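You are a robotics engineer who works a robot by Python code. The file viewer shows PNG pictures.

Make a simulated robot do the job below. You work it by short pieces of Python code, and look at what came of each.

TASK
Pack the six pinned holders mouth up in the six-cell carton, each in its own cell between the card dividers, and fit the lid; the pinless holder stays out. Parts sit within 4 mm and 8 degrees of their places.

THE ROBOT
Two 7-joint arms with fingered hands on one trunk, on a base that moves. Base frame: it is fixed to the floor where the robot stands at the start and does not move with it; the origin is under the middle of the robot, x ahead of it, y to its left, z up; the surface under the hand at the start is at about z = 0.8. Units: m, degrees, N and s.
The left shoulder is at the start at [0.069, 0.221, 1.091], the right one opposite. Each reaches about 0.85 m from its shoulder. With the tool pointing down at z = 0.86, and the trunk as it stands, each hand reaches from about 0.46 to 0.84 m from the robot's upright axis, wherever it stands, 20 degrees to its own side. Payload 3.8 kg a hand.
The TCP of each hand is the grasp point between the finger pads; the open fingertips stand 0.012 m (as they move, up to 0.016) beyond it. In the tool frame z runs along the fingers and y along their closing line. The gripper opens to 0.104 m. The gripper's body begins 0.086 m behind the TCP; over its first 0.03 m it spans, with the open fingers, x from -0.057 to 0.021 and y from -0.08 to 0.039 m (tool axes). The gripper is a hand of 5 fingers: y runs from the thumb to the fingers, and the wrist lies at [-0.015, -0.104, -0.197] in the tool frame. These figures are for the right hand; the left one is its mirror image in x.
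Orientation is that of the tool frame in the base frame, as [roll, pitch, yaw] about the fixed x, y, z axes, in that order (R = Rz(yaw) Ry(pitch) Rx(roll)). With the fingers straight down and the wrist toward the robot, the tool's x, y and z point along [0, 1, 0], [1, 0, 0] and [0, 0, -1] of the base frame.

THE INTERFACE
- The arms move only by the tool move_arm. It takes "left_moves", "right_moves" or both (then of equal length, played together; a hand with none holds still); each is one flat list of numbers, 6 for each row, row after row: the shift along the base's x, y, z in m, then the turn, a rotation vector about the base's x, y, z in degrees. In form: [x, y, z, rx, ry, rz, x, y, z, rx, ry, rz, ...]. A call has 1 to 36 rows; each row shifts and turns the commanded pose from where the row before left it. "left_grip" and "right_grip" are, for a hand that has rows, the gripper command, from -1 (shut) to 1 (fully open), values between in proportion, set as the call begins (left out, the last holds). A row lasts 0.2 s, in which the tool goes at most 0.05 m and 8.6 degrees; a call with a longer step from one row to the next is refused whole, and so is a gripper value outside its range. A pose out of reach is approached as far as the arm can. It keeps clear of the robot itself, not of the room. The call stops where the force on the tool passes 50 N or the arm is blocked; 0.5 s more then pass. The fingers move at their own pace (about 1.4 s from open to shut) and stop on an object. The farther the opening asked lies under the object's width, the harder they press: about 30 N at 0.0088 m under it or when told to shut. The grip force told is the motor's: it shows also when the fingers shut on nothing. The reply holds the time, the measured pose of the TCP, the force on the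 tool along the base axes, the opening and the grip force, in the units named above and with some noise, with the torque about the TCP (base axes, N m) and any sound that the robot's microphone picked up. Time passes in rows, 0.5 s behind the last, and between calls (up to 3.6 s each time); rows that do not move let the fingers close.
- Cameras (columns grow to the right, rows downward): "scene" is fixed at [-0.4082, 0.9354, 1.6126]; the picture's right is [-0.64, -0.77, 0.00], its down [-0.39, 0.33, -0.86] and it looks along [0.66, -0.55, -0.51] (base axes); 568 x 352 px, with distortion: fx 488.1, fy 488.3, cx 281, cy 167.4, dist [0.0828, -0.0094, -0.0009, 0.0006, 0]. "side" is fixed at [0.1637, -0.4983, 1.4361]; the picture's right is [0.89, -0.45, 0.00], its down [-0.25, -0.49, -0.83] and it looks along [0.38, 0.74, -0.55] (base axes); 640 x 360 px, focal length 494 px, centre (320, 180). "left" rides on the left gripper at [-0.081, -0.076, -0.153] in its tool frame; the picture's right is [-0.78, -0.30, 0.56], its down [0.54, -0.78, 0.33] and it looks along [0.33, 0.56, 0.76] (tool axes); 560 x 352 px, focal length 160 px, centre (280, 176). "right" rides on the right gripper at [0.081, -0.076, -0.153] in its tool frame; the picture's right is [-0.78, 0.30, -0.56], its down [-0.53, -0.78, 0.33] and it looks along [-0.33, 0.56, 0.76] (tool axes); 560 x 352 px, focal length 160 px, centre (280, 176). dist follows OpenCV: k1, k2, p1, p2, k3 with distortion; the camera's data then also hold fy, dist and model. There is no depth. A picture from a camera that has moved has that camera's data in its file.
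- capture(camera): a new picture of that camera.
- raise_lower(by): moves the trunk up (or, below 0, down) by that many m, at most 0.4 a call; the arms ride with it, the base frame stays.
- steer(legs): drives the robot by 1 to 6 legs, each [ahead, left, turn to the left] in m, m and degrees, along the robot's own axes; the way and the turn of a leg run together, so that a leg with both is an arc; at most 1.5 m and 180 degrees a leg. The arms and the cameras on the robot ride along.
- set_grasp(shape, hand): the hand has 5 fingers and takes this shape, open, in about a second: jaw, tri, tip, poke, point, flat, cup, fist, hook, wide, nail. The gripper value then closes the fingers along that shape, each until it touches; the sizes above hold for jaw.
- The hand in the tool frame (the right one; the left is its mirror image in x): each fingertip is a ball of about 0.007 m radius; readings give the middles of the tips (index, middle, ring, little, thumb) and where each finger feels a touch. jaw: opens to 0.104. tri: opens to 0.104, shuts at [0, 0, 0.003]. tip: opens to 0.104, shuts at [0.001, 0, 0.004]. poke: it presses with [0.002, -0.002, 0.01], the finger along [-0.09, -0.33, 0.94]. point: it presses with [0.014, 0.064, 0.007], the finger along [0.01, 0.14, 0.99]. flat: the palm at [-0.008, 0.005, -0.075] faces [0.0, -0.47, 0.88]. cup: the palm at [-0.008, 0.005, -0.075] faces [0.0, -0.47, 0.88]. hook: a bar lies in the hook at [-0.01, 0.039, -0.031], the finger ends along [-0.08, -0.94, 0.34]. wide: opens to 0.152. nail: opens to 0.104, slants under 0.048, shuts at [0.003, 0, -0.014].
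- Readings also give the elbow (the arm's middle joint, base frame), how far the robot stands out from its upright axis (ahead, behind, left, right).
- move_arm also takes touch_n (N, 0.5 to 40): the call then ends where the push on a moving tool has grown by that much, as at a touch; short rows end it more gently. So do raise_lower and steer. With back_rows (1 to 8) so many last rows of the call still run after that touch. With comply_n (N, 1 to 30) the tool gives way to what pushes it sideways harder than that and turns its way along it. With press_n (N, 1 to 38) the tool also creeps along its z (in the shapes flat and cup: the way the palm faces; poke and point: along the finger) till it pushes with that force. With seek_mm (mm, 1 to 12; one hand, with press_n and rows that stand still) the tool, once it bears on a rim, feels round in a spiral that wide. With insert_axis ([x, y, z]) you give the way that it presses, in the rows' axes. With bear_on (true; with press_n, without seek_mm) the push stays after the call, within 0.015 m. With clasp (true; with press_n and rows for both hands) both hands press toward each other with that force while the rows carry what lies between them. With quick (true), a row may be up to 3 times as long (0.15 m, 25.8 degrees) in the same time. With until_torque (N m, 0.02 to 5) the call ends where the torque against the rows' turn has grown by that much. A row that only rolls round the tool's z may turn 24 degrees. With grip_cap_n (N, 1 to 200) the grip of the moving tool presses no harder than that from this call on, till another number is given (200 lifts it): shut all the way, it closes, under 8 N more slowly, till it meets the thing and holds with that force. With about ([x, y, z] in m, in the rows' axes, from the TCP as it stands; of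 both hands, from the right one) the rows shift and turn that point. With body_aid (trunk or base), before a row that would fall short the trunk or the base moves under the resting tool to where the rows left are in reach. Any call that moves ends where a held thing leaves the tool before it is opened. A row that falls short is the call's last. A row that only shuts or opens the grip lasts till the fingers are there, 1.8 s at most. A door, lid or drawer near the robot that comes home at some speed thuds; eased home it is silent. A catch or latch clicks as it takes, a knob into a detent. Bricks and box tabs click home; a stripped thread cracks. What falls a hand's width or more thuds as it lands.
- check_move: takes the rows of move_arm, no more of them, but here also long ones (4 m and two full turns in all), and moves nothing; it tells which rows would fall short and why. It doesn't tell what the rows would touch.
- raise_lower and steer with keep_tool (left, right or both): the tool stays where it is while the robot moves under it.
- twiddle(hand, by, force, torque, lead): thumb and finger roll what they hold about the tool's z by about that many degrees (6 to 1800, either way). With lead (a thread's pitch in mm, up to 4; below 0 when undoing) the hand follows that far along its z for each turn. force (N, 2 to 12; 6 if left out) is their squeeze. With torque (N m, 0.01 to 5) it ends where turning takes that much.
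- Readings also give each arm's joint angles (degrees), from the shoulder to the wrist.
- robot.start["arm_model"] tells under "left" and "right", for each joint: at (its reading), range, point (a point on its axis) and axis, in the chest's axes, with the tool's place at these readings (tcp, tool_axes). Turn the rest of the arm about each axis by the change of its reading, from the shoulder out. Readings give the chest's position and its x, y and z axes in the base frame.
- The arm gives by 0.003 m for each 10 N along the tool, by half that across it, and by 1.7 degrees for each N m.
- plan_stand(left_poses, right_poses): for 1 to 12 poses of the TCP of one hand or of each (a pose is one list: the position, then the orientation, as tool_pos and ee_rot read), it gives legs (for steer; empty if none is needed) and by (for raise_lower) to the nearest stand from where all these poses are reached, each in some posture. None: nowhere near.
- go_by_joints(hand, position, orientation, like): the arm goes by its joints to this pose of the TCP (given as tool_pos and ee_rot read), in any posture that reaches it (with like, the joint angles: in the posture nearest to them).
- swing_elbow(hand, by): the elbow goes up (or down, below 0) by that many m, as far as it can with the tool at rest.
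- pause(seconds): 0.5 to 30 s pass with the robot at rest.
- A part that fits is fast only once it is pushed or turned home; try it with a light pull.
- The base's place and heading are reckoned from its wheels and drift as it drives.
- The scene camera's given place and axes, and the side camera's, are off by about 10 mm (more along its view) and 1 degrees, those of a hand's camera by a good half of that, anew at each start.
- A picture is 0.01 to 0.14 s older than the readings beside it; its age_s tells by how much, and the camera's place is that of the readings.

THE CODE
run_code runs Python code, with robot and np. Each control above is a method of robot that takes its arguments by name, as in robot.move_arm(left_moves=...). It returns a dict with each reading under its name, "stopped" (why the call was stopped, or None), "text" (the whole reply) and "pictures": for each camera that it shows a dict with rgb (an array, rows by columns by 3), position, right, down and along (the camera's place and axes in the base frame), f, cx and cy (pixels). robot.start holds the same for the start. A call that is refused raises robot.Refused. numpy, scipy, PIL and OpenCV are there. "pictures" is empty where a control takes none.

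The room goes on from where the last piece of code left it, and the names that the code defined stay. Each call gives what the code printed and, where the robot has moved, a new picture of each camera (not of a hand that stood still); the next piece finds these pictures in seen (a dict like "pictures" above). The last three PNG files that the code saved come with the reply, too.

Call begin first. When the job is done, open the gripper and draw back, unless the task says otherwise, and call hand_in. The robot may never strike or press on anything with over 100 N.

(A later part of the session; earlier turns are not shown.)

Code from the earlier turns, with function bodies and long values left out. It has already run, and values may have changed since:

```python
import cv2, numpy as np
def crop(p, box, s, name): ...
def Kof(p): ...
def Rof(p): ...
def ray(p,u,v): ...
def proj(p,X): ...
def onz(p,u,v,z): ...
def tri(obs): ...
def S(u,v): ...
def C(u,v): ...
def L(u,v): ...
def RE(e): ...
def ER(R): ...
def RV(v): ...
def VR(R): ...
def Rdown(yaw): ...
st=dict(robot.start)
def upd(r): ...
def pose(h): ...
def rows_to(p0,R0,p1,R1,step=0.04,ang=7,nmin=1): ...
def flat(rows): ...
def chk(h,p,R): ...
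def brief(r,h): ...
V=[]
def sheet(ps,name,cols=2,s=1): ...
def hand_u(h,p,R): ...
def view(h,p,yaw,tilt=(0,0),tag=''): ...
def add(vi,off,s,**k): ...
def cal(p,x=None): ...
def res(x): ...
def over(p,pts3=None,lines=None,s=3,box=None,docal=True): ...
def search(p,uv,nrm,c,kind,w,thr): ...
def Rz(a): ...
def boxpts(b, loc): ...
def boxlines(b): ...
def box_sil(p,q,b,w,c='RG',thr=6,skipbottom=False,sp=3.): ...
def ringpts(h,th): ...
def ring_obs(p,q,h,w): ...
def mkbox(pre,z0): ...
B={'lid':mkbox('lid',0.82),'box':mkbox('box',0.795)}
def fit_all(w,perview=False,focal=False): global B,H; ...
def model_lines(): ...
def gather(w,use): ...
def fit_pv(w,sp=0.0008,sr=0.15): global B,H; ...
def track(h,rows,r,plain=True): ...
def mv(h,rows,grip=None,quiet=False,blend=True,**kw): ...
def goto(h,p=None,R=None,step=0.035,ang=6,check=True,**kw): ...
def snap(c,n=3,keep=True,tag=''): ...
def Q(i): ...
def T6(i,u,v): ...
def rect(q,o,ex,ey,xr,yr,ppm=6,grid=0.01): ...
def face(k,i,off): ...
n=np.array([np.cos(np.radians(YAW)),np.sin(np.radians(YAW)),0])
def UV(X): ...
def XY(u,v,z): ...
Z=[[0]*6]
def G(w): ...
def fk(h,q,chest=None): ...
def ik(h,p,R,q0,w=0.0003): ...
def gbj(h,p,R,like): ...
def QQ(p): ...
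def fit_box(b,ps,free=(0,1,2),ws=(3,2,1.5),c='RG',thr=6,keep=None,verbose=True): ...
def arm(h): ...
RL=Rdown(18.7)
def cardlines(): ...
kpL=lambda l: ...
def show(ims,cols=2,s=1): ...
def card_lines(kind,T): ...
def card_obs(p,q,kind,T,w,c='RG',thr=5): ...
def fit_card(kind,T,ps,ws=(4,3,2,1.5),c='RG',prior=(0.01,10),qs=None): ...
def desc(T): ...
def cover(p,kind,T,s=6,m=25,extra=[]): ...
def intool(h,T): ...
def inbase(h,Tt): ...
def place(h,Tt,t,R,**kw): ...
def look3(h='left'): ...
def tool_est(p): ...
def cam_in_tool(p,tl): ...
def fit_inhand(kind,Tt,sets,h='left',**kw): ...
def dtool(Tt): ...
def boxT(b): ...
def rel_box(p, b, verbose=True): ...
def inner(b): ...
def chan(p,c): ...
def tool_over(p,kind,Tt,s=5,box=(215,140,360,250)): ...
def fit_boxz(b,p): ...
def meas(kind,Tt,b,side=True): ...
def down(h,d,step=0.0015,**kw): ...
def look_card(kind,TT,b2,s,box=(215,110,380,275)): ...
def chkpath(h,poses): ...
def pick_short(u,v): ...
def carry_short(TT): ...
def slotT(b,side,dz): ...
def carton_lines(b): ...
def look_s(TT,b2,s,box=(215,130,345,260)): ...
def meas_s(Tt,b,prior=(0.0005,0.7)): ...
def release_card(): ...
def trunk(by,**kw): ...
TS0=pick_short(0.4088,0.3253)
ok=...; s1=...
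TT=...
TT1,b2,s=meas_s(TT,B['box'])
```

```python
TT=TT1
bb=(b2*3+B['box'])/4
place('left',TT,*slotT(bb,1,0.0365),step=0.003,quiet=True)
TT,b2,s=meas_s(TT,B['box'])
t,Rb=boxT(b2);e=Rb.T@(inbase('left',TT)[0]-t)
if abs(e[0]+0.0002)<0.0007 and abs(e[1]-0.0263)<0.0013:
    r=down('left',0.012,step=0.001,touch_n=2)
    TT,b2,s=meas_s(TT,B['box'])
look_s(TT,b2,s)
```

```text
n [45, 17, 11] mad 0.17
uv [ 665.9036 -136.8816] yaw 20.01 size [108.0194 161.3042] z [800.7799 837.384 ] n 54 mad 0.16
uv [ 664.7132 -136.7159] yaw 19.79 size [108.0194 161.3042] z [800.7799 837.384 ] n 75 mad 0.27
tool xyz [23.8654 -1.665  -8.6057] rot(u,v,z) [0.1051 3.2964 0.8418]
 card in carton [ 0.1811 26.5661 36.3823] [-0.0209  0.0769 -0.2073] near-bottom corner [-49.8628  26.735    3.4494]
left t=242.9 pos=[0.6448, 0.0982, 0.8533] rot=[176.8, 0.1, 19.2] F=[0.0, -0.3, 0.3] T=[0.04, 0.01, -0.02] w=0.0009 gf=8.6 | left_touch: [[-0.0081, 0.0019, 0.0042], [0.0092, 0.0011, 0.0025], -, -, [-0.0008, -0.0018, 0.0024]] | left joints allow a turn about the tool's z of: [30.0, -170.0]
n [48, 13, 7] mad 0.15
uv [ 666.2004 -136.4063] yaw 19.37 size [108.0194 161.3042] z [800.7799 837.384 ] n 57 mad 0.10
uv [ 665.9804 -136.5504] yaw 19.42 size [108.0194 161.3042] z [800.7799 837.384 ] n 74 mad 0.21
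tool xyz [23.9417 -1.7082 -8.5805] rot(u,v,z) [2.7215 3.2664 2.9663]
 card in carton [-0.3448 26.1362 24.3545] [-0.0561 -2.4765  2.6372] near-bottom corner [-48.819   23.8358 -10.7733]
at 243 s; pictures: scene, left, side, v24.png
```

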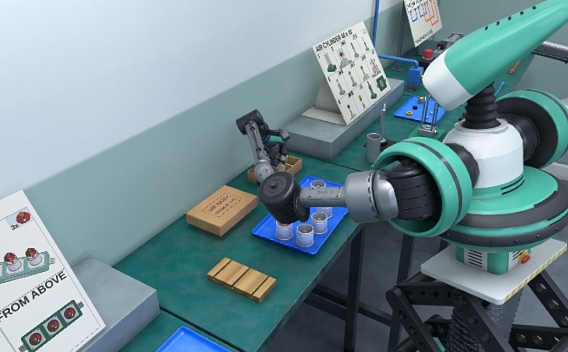

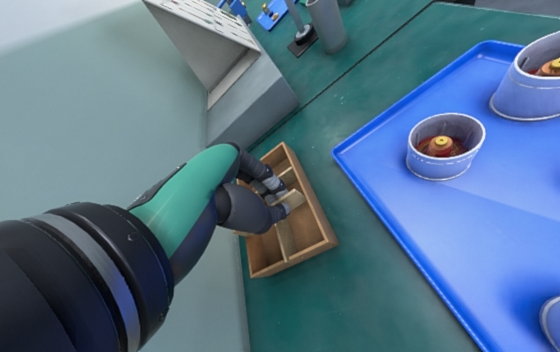

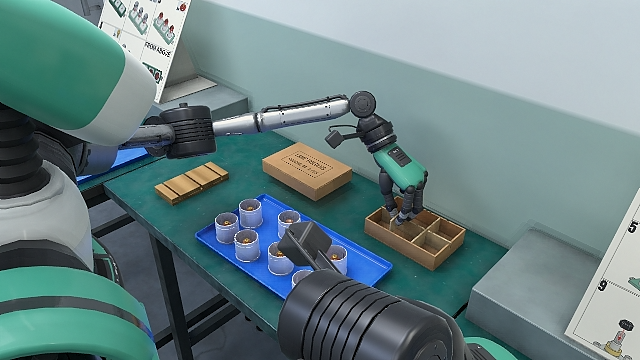

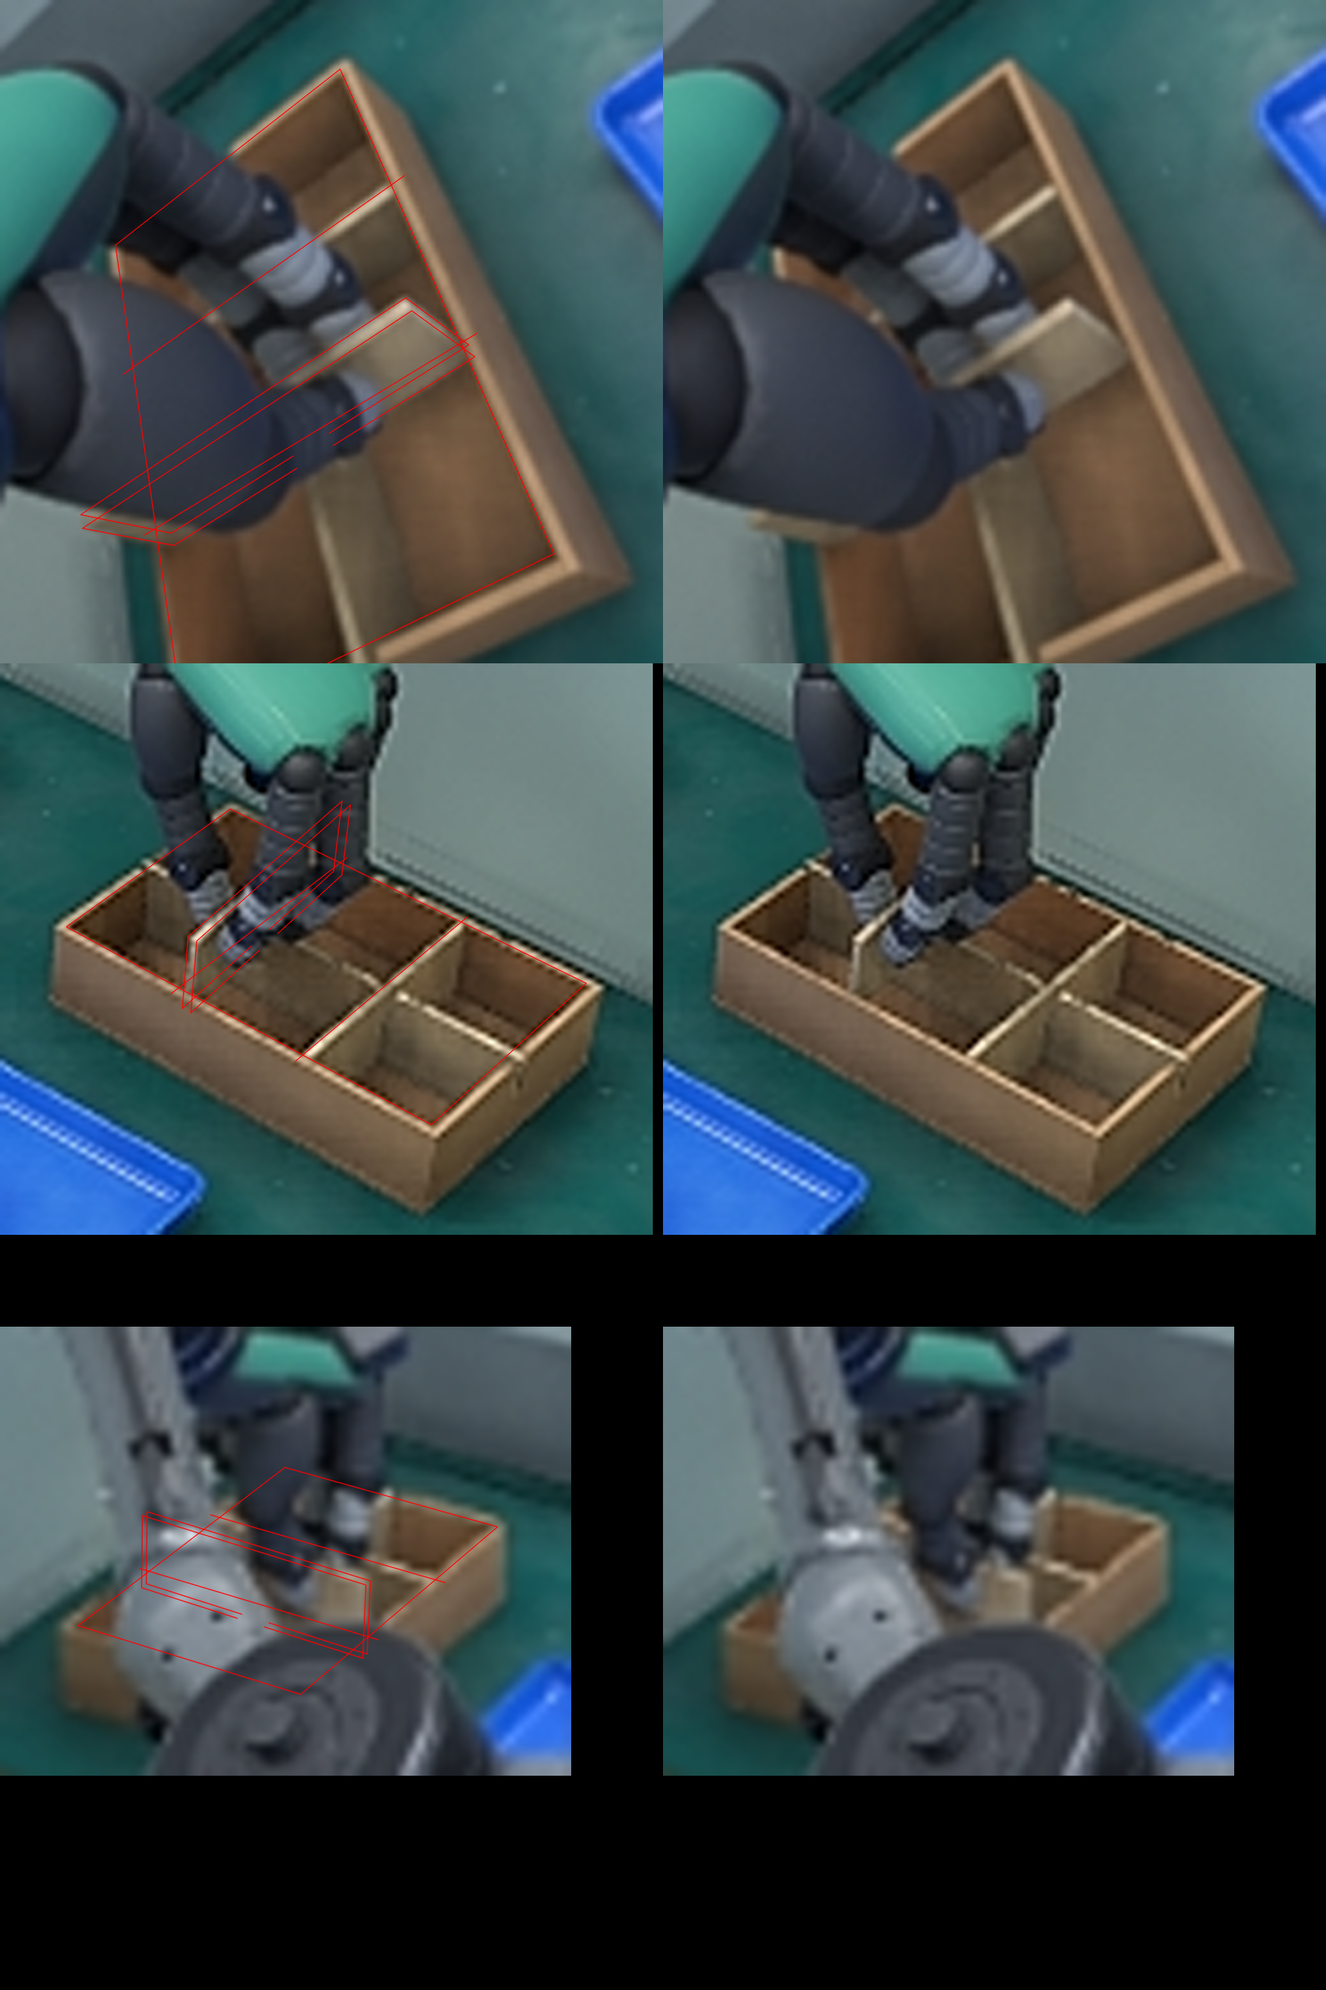

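```python
t,Rb=boxT(b2)
for init in(0,3):
    T0=(TT[0]+[0,0,-0.0004*init],TT[1]@RV([init,0,0]))
    T2=fit_inhand('S',T0,[s],c='GB',prior=(0.001,3),ws=(3,2,1.5));T=inbase('left',T2)
    print(dtool(T2),'near',Rb.T@(T[0]+T[1]@[0,-0.05,-0.033]-t)*1000,'far',Rb.T@(T[0]+T[1]@[0,0.05,-0.033]-t)*1000)
prev=[p for p in V if p['cam']=='left'][-2]
show([over(p,s=10,box=(220,175,315,250)) for p in(prev,s[0])]+[tool_over(s[0],'S',TT,10,(220,175,315,250)),tool_over(s[0],'S',T2,10,(220,175,315,250))],2)
```

```text
n [49, 14, 6] mad 0.12
tool xyz [24.0022 -1.7556 -8.5146] rot(u,v,z) [2.5638 3.2301 2.9954] near [-48.8539  23.8344 -10.7069] far [50.9564 28.4803 -6.6676]
n [48, 14, 6] mad 0.13
tool xyz [23.9844 -1.7673 -8.5712] rot(u,v,z) [2.625  3.2131 2.9961] near [-48.8337  23.838  -10.7025] far [50.9721 28.4889 -6.5573]
at 243 s; pictures: v25.png
```

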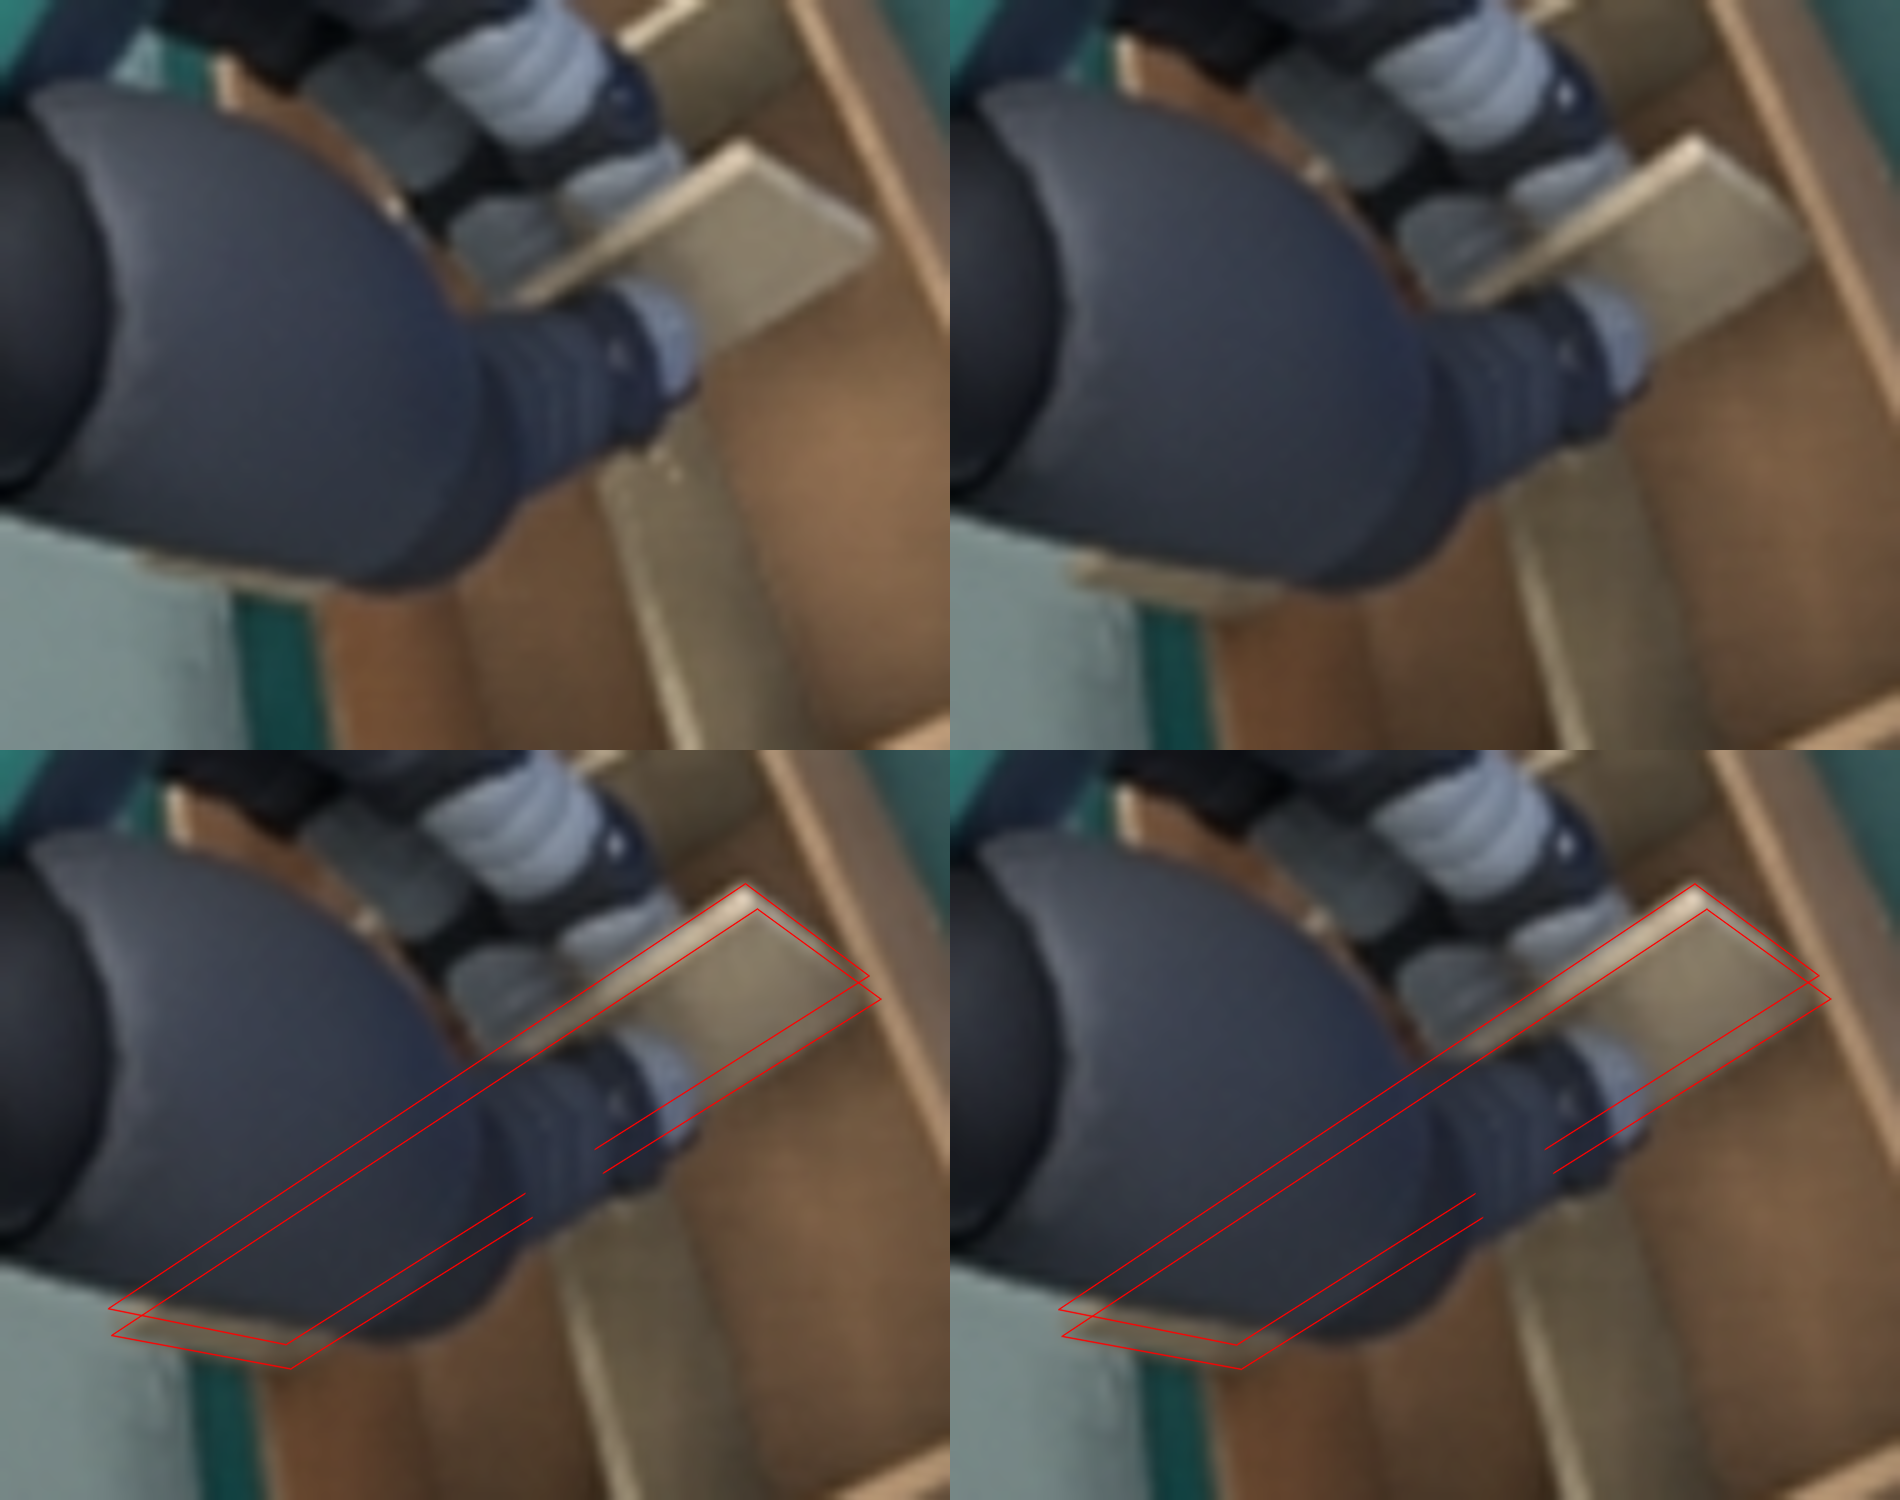

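```python
TT=T2
t,R=slotT(b2,1,0.0235);t=t-n*0.0003
place('left',TT,t,R,step=0.001,ang=1,quiet=True,blend=False)
TT,b2,s=meas_s(TT,b2)
t,Rb=boxT(b2);e=Rb.T@(inbase('left',TT)[0]-t)
if abs(e[0])<0.0012 and abs(e[1]-0.0263)<0.0015:
    r=down('left',0.028,step=0.001,touch_n=3)
    print(UV(inbase('left',TT)[0]))
    TT,b2,s=meas_s(TT,b2)
look_s(TT,b2,s)
```

```text
n [49, 14, 2] mad 0.15
uv [ 666.7757 -135.7789] yaw 19.76 size [108.0194 161.3042] z [800.7799 837.384 ] n 54 mad 0.12
uv [ 665.7763 -136.5657] yaw 19.49 size [108.0194 161.3042] z [800.7799 837.384 ] n 74 mad 0.22
tool xyz [23.9879 -1.7428 -8.495 ] rot(u,v,z) [2.5917 3.1405 2.8841]
 card in carton [-0.7107 25.6611 23.4252] [-0.0742  0.0324 -0.5006] near-bottom corner [-50.7277  26.0554  -9.5467]
left t=250.7 pos=[0.6439, 0.0988, 0.8293] rot=[176.6, 2.4, 16.0] F=[-0.3, 0.0, 2.0] T=[0.02, 0.03, 0.0] w=0.0009 gf=8.9 STOP=stopped in row 28 (left hand): the force on the tool changed by as much as was asked; the commanded pose now lies on the row's line, as far along as the tool got | left_touch: [[-0.0079, 0.0009, 0.0034], [0.0087, 0.0012, 0.002], -, -, [0.0002, -0.0013, 0.0033]] | left joints allow a turn about the tool's z of: [20.0, -170.0] | stopped in row 28 (left hand): the force on the tool changed by as much as was asked; the commanded pose now lies on the row's line, as far along as the tool got
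[ 0.6662 -0.1106  0.8367]
n [22, 8, 0] mad 0.37
uv [ 666.3917 -137.4399] yaw 19.62 size [108.0194 161.3042] z [800.7799 837.384 ] n 60 mad 0.15
uv [ 665.0763 -137.5402] yaw 19.50 size [108.0194 161.3042] z [800.7799 837.384 ] n 75 mad 0.28
tool xyz [24.0146 -1.6069 -8.6159] rot(u,v,z) [2.6245 3.1184 1.5078]
 card in carton [ 0.2868 26.709  -0.5916] [-0.2531 -0.1706 -2.0322] near-bottom corner [-49.5859  28.3343 -33.7439]
at 251 s; pictures: scene, left, side, v26.png
```

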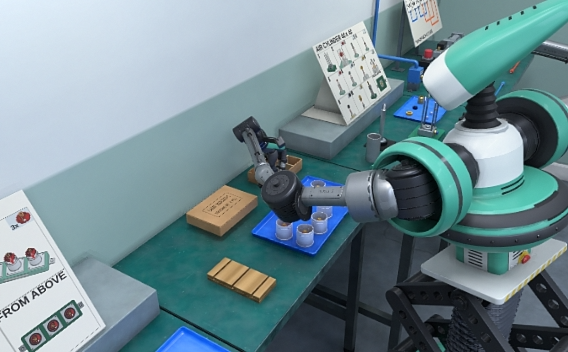

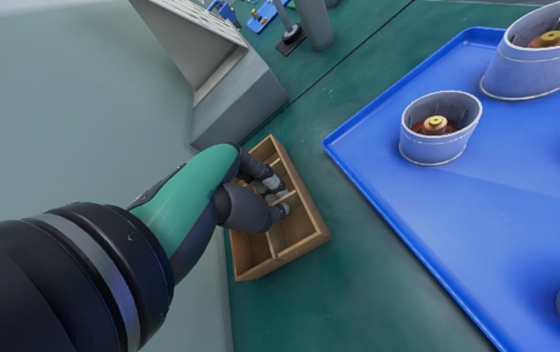

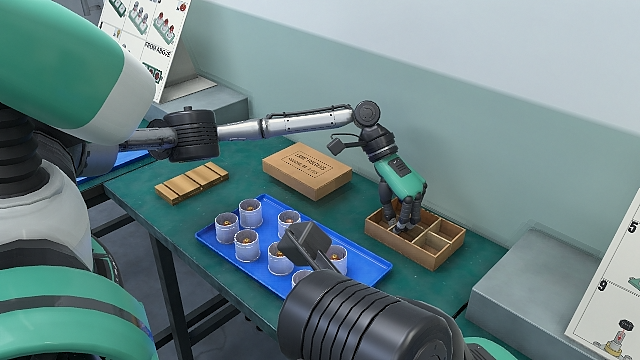

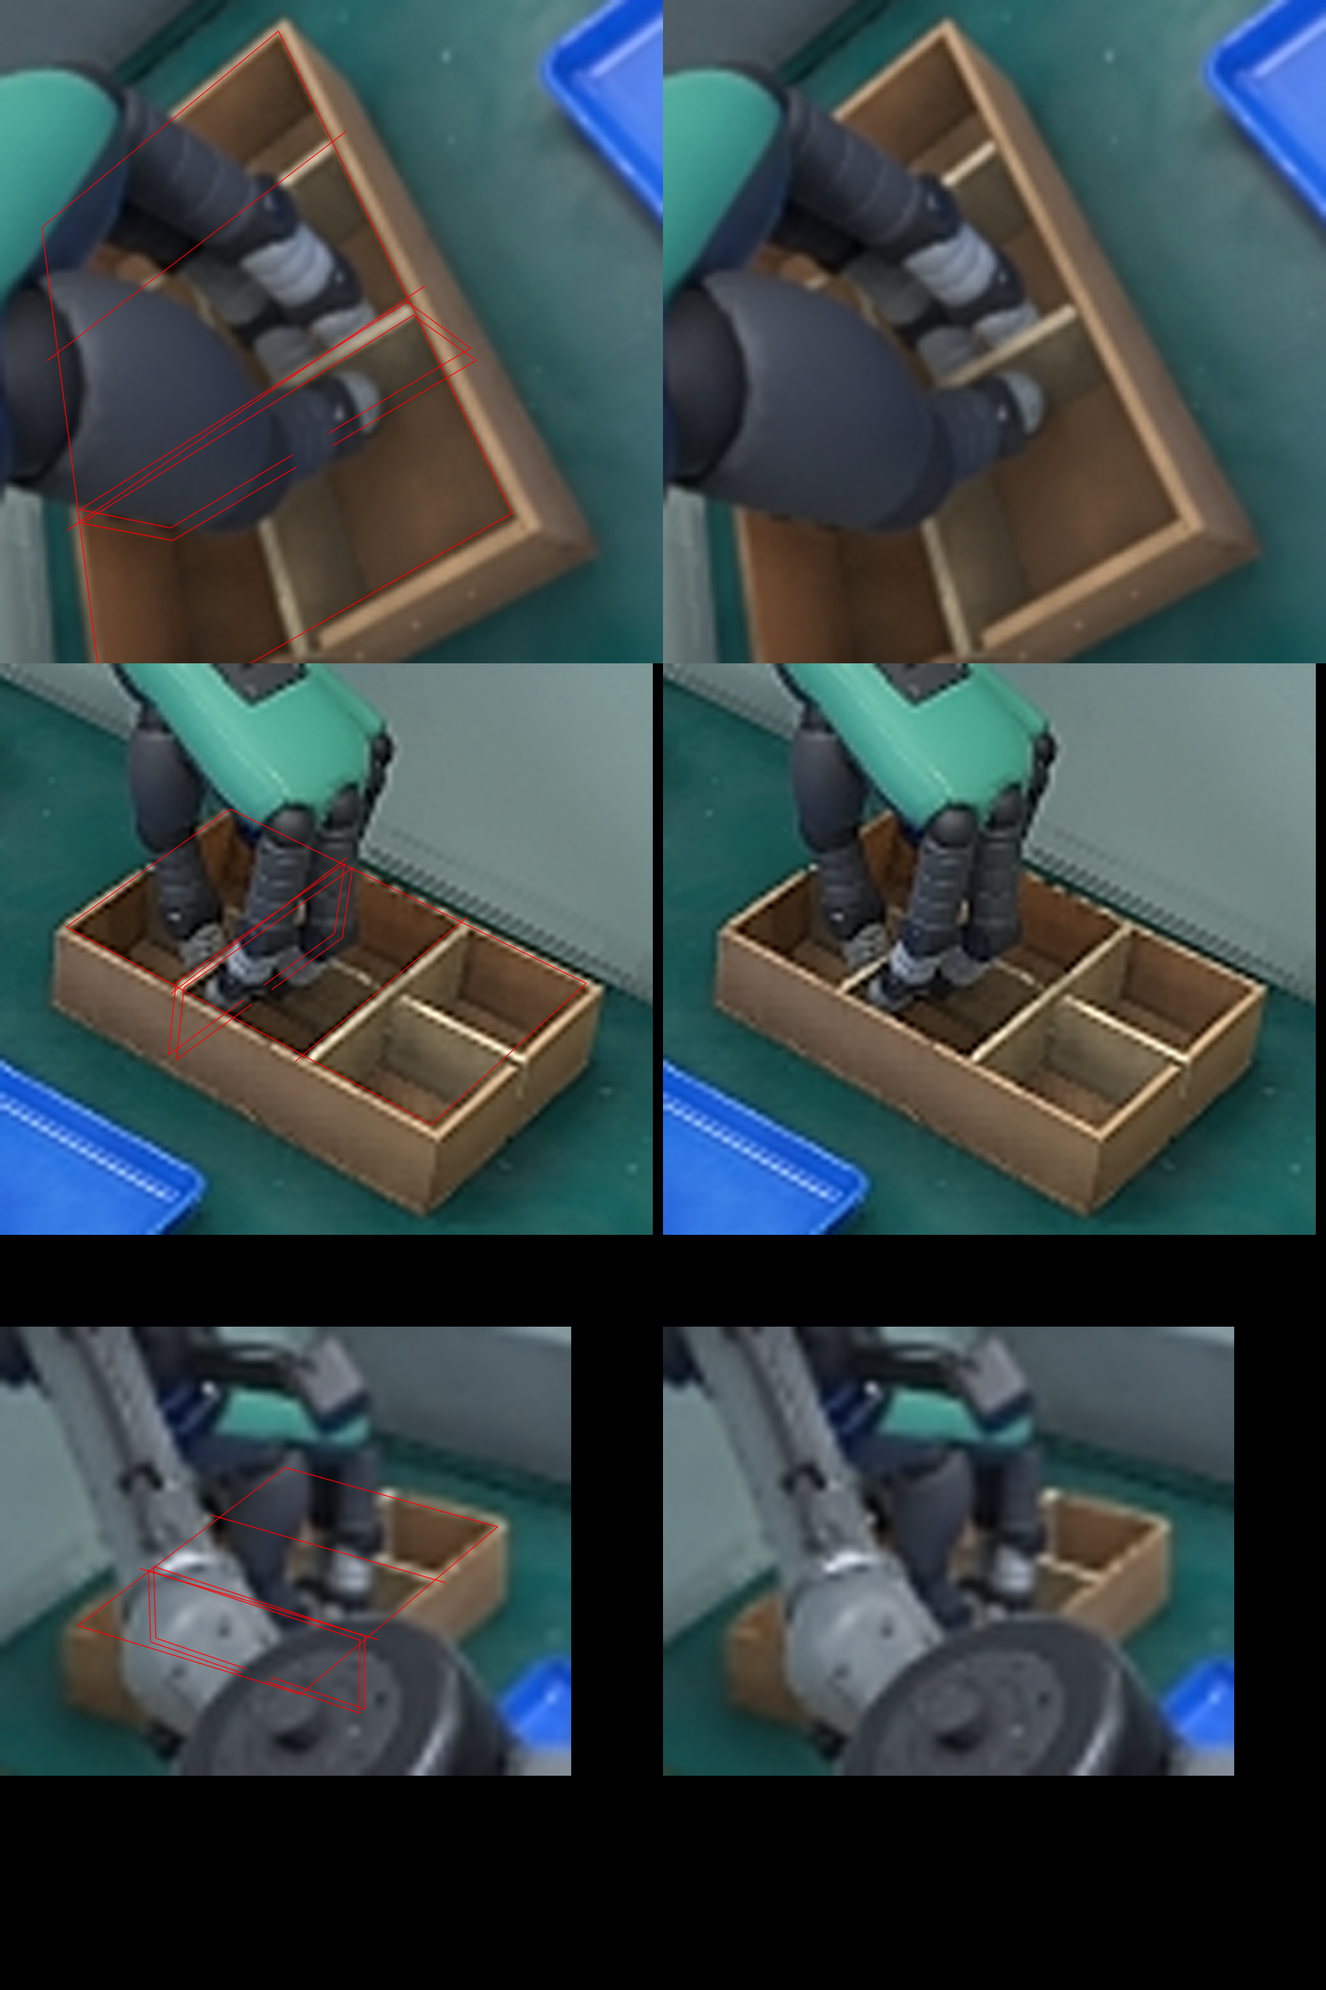

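```python
release_card()
```

```text
left q [80.5, 40.9, -61.2, 96.2, 41.2, -89.9, 63.3] elbow [0.2962, 0.3946, 1.0167]
uv [ 665.7794 -136.0236] yaw 19.64 size [108.0194 161.3042] z [800.7799 837.384 ] n 206 mad 0.39
at 259 s; pictures: scene, left, side, v27.png
```

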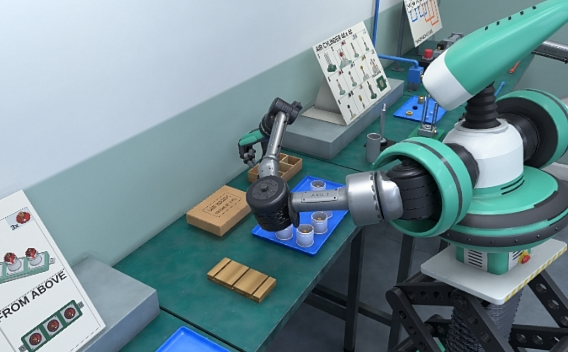

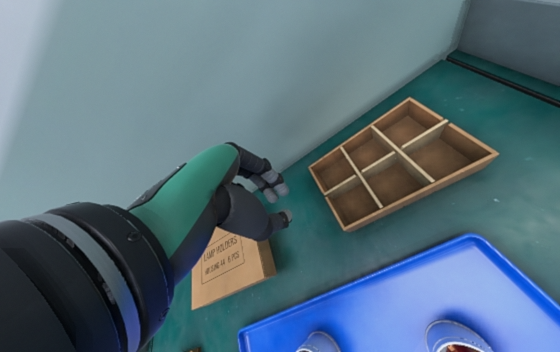

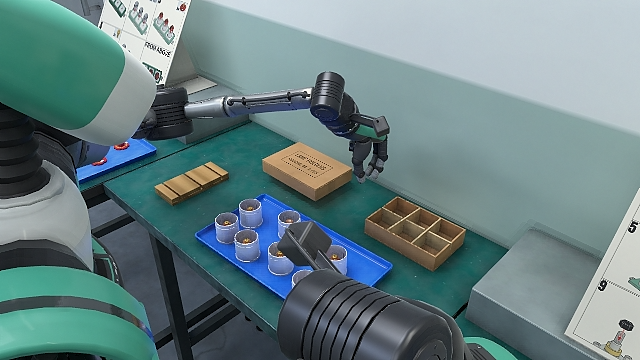

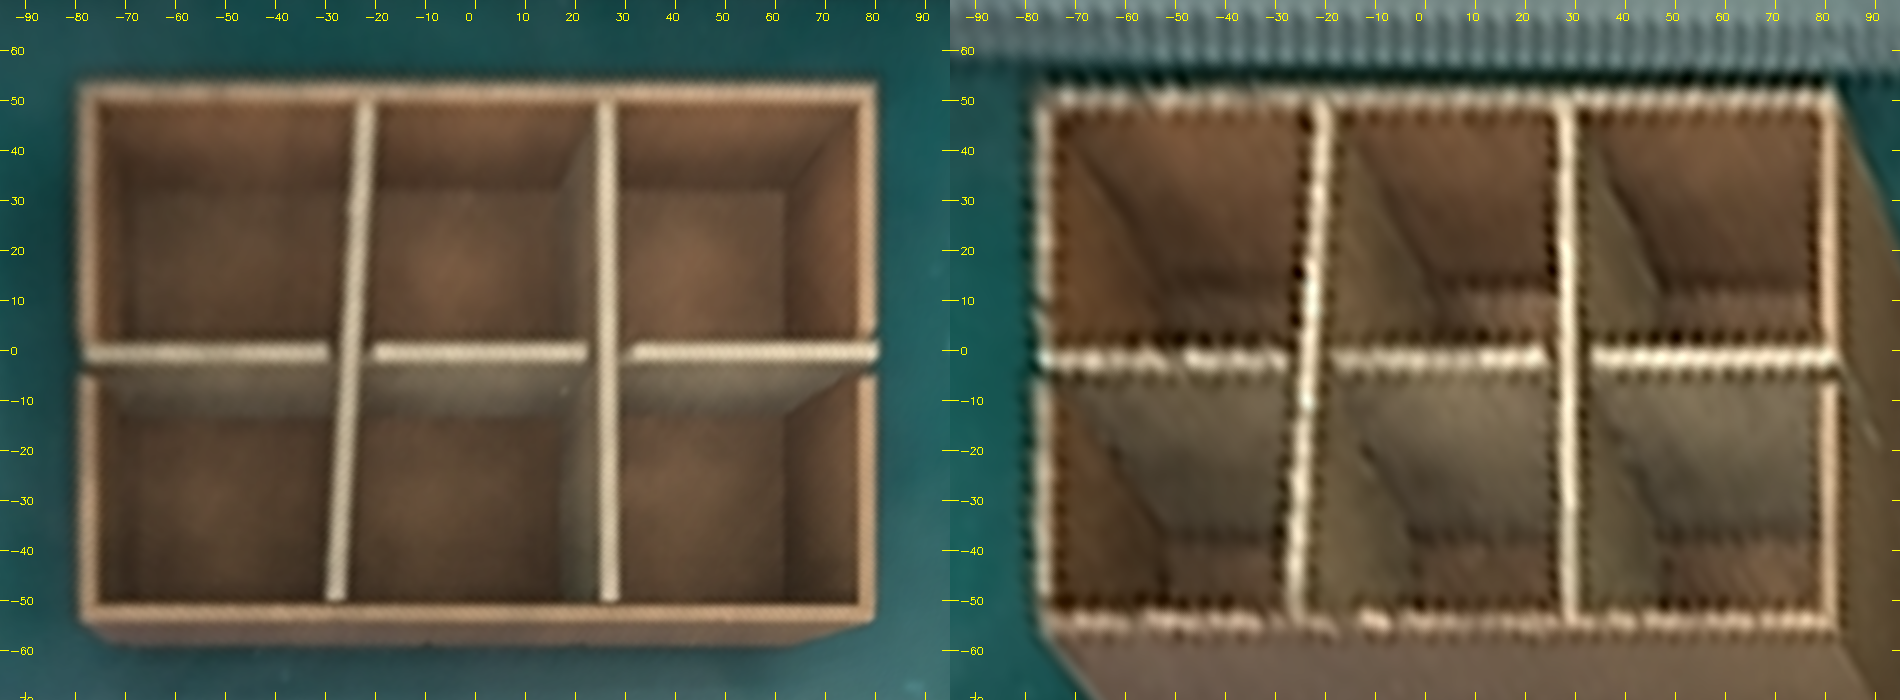

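```python
upd(robot.set_grasp(shape='tip',hand='left'))
mv('left',Z,grip=G(0.020),quiet=True);print(st['left_fingertips'])
t,Rb=boxT(B['box']);RS=Rdown(B['box'][2]-90)
cp=lambda x,y,z:t+Rb@np.array([x,y,0])+np.array([0,0,z-t[2]])
goto('left',XY(0.63,-0.07,0.91),Rdown(-30),quiet=True)
goto('left',cp(-0.036,0.027,0.88),RS,quiet=True)
goto('left',cp(-0.036,0.027,0.852),RS,quiet=True,step=0.01);arm('left')
p=snap('left',2);b2=fit_box(B['box'],[rel_box(p,0)]);t,Rb=boxT(b2)
r=goto('left',cp(-0.036,0.027,0.833),RS,step=0.003,touch_n=2,blend=False)
pa=snap('left',2)
if not r['stopped']:
    r=goto('left',cp(-0.036,0.0180,0.833),RS,step=0.001,touch_n=2,blend=False)
pb=snap('left',2)
show([over(rel_box(p,0),lines=carton_lines(b2),s=7,box=(220,140,350,280)) for p in(pa,pb)],2)
```

```text
[[-0.0006, 0.0156, 0.0034], [0.0092, -0.0042, -0.0469], [0.0248, -0.0064, -0.0552], [0.0356, -0.0077, -0.0625], [0.0, -0.0179, 0.0031]]
    left q [78.5, 29.9, -57.1, 69.3, 87.1, -72.5, -40.7] elbow [0.3208, 0.348, 1.0019]
uv [ 666.0274 -138.4883] yaw 19.66 size [108.0194 161.3042] z [800.7799 837.384 ] n 47 mad 0.09
left t=269.6 pos=[0.6318, 0.0935, 0.8332] rot=[-179.9, 0.3, 19.7] F=[-0.4, 0.6, 0.4] T=[-0.01, -0.01, 0.03] w=0.0203 gf=0.0 | left joints allow a turn about the tool's z of: [40.0, -170.0]
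left t=271.7 pos=[0.6357, 0.0862, 0.8329] rot=[-179.9, 0.3, 19.7] F=[0.6, -0.2, 0.3] T=[0.0, 0.03, 0.03] w=0.0203 gf=0.1 | left joints allow a turn about the tool's z of: [40.0, -170.0]
at 272 s; pictures: scene, left, side, v28.png
```

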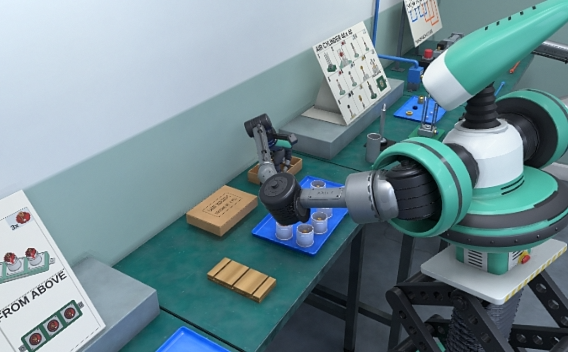

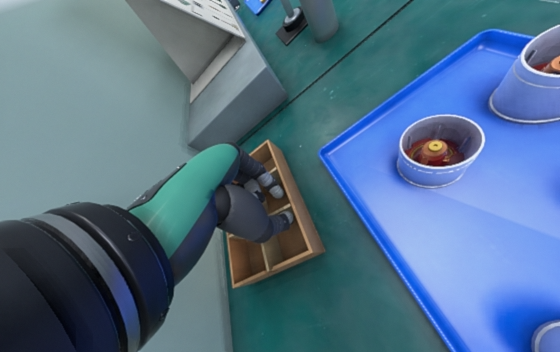

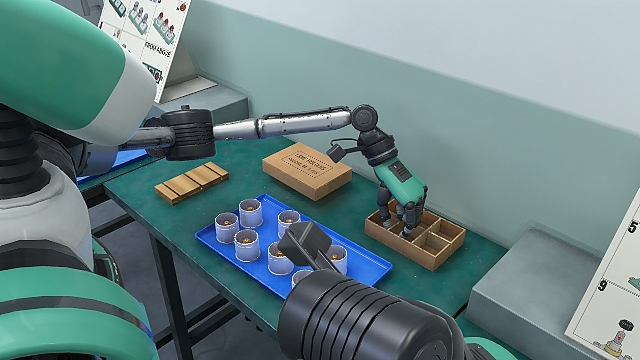

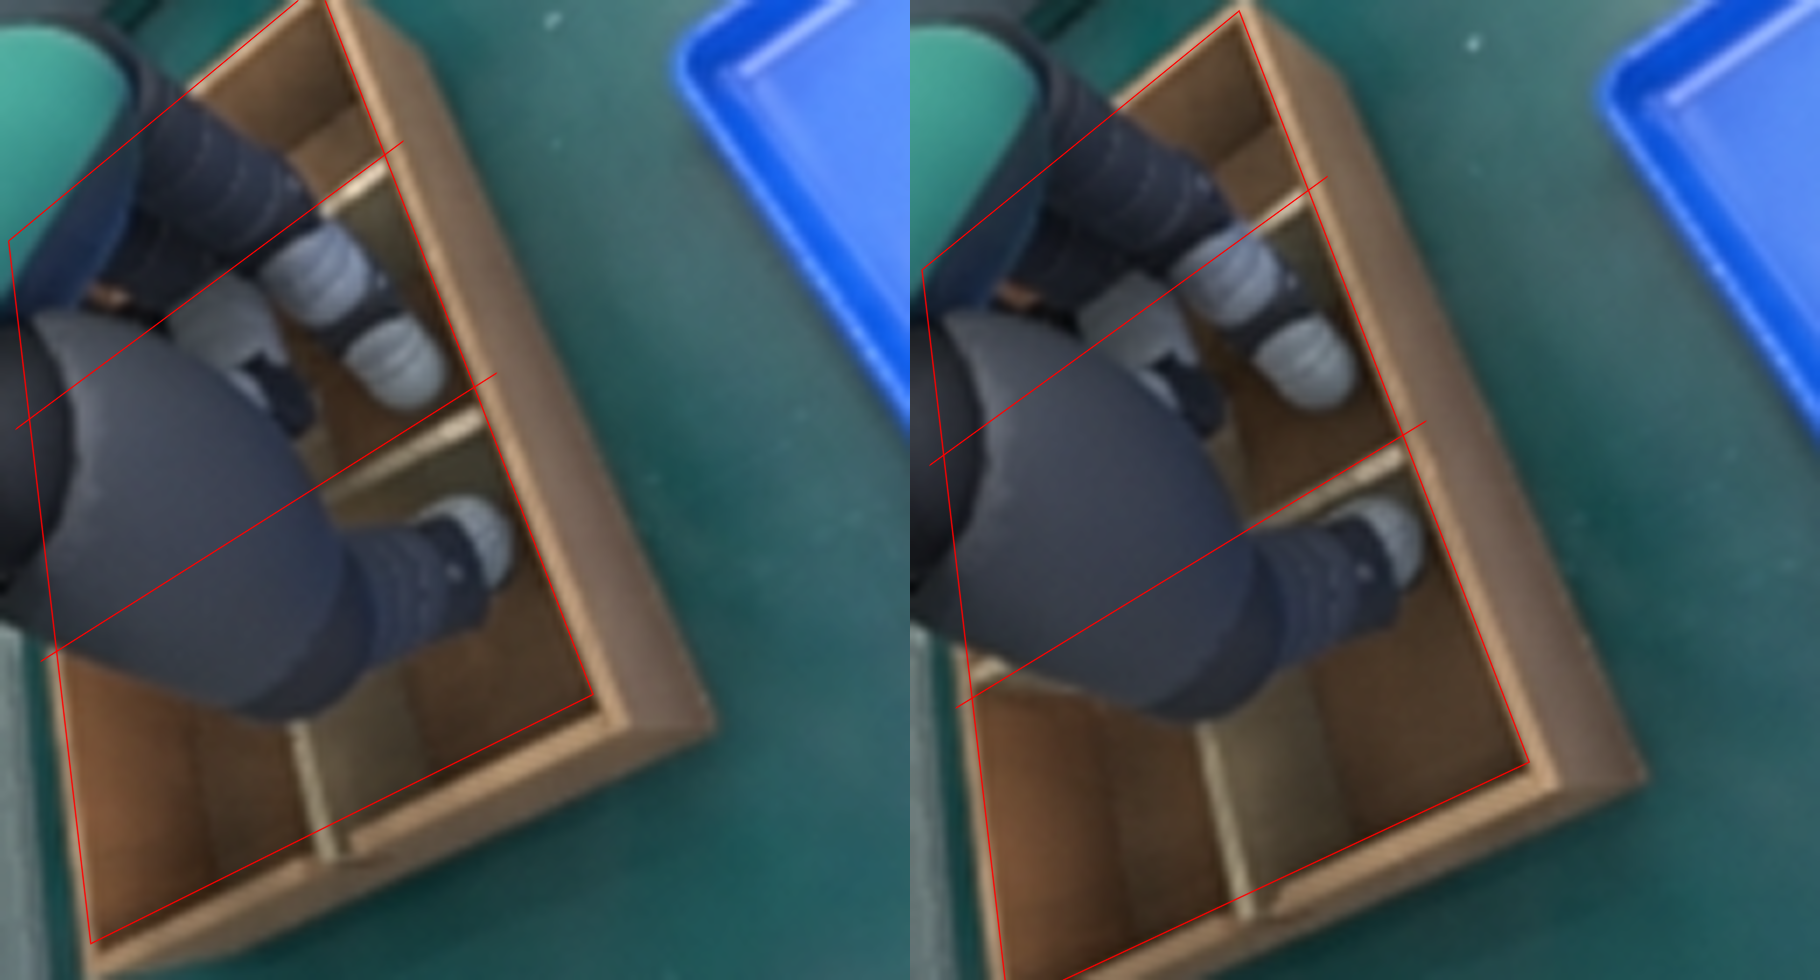

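```python
def rview(p,b,z=0.8365,ppm=5):
    t,Rb=boxT(b);t=t.copy();t[2]=z
    return rect(QQ(p),t,-Rb[:,1],Rb[:,0],(-0.095,0.095),(-0.07,0.07),ppm)
r=goto('left',cp(-0.036,0.0160,0.833),RS,step=0.0007,touch_n=2,blend=False)
pc=snap('left',2)
show([rview(rel_box(p,0),b2) for p in(pa,pb,pc)]+[rview(snap('side'),b2)],2)
```

```text
left t=272.6 pos=[0.6369, 0.0848, 0.8329] rot=[-179.9, 0.3, 19.7] F=[-0.7, -0.5, -0.2] T=[0.0, -0.02, 0.01] w=0.0208 gf=0.0 | left joints allow a turn about the tool's z of: [40.0, -170.0]
at 273 s; pictures: scene, side, v29.png
```

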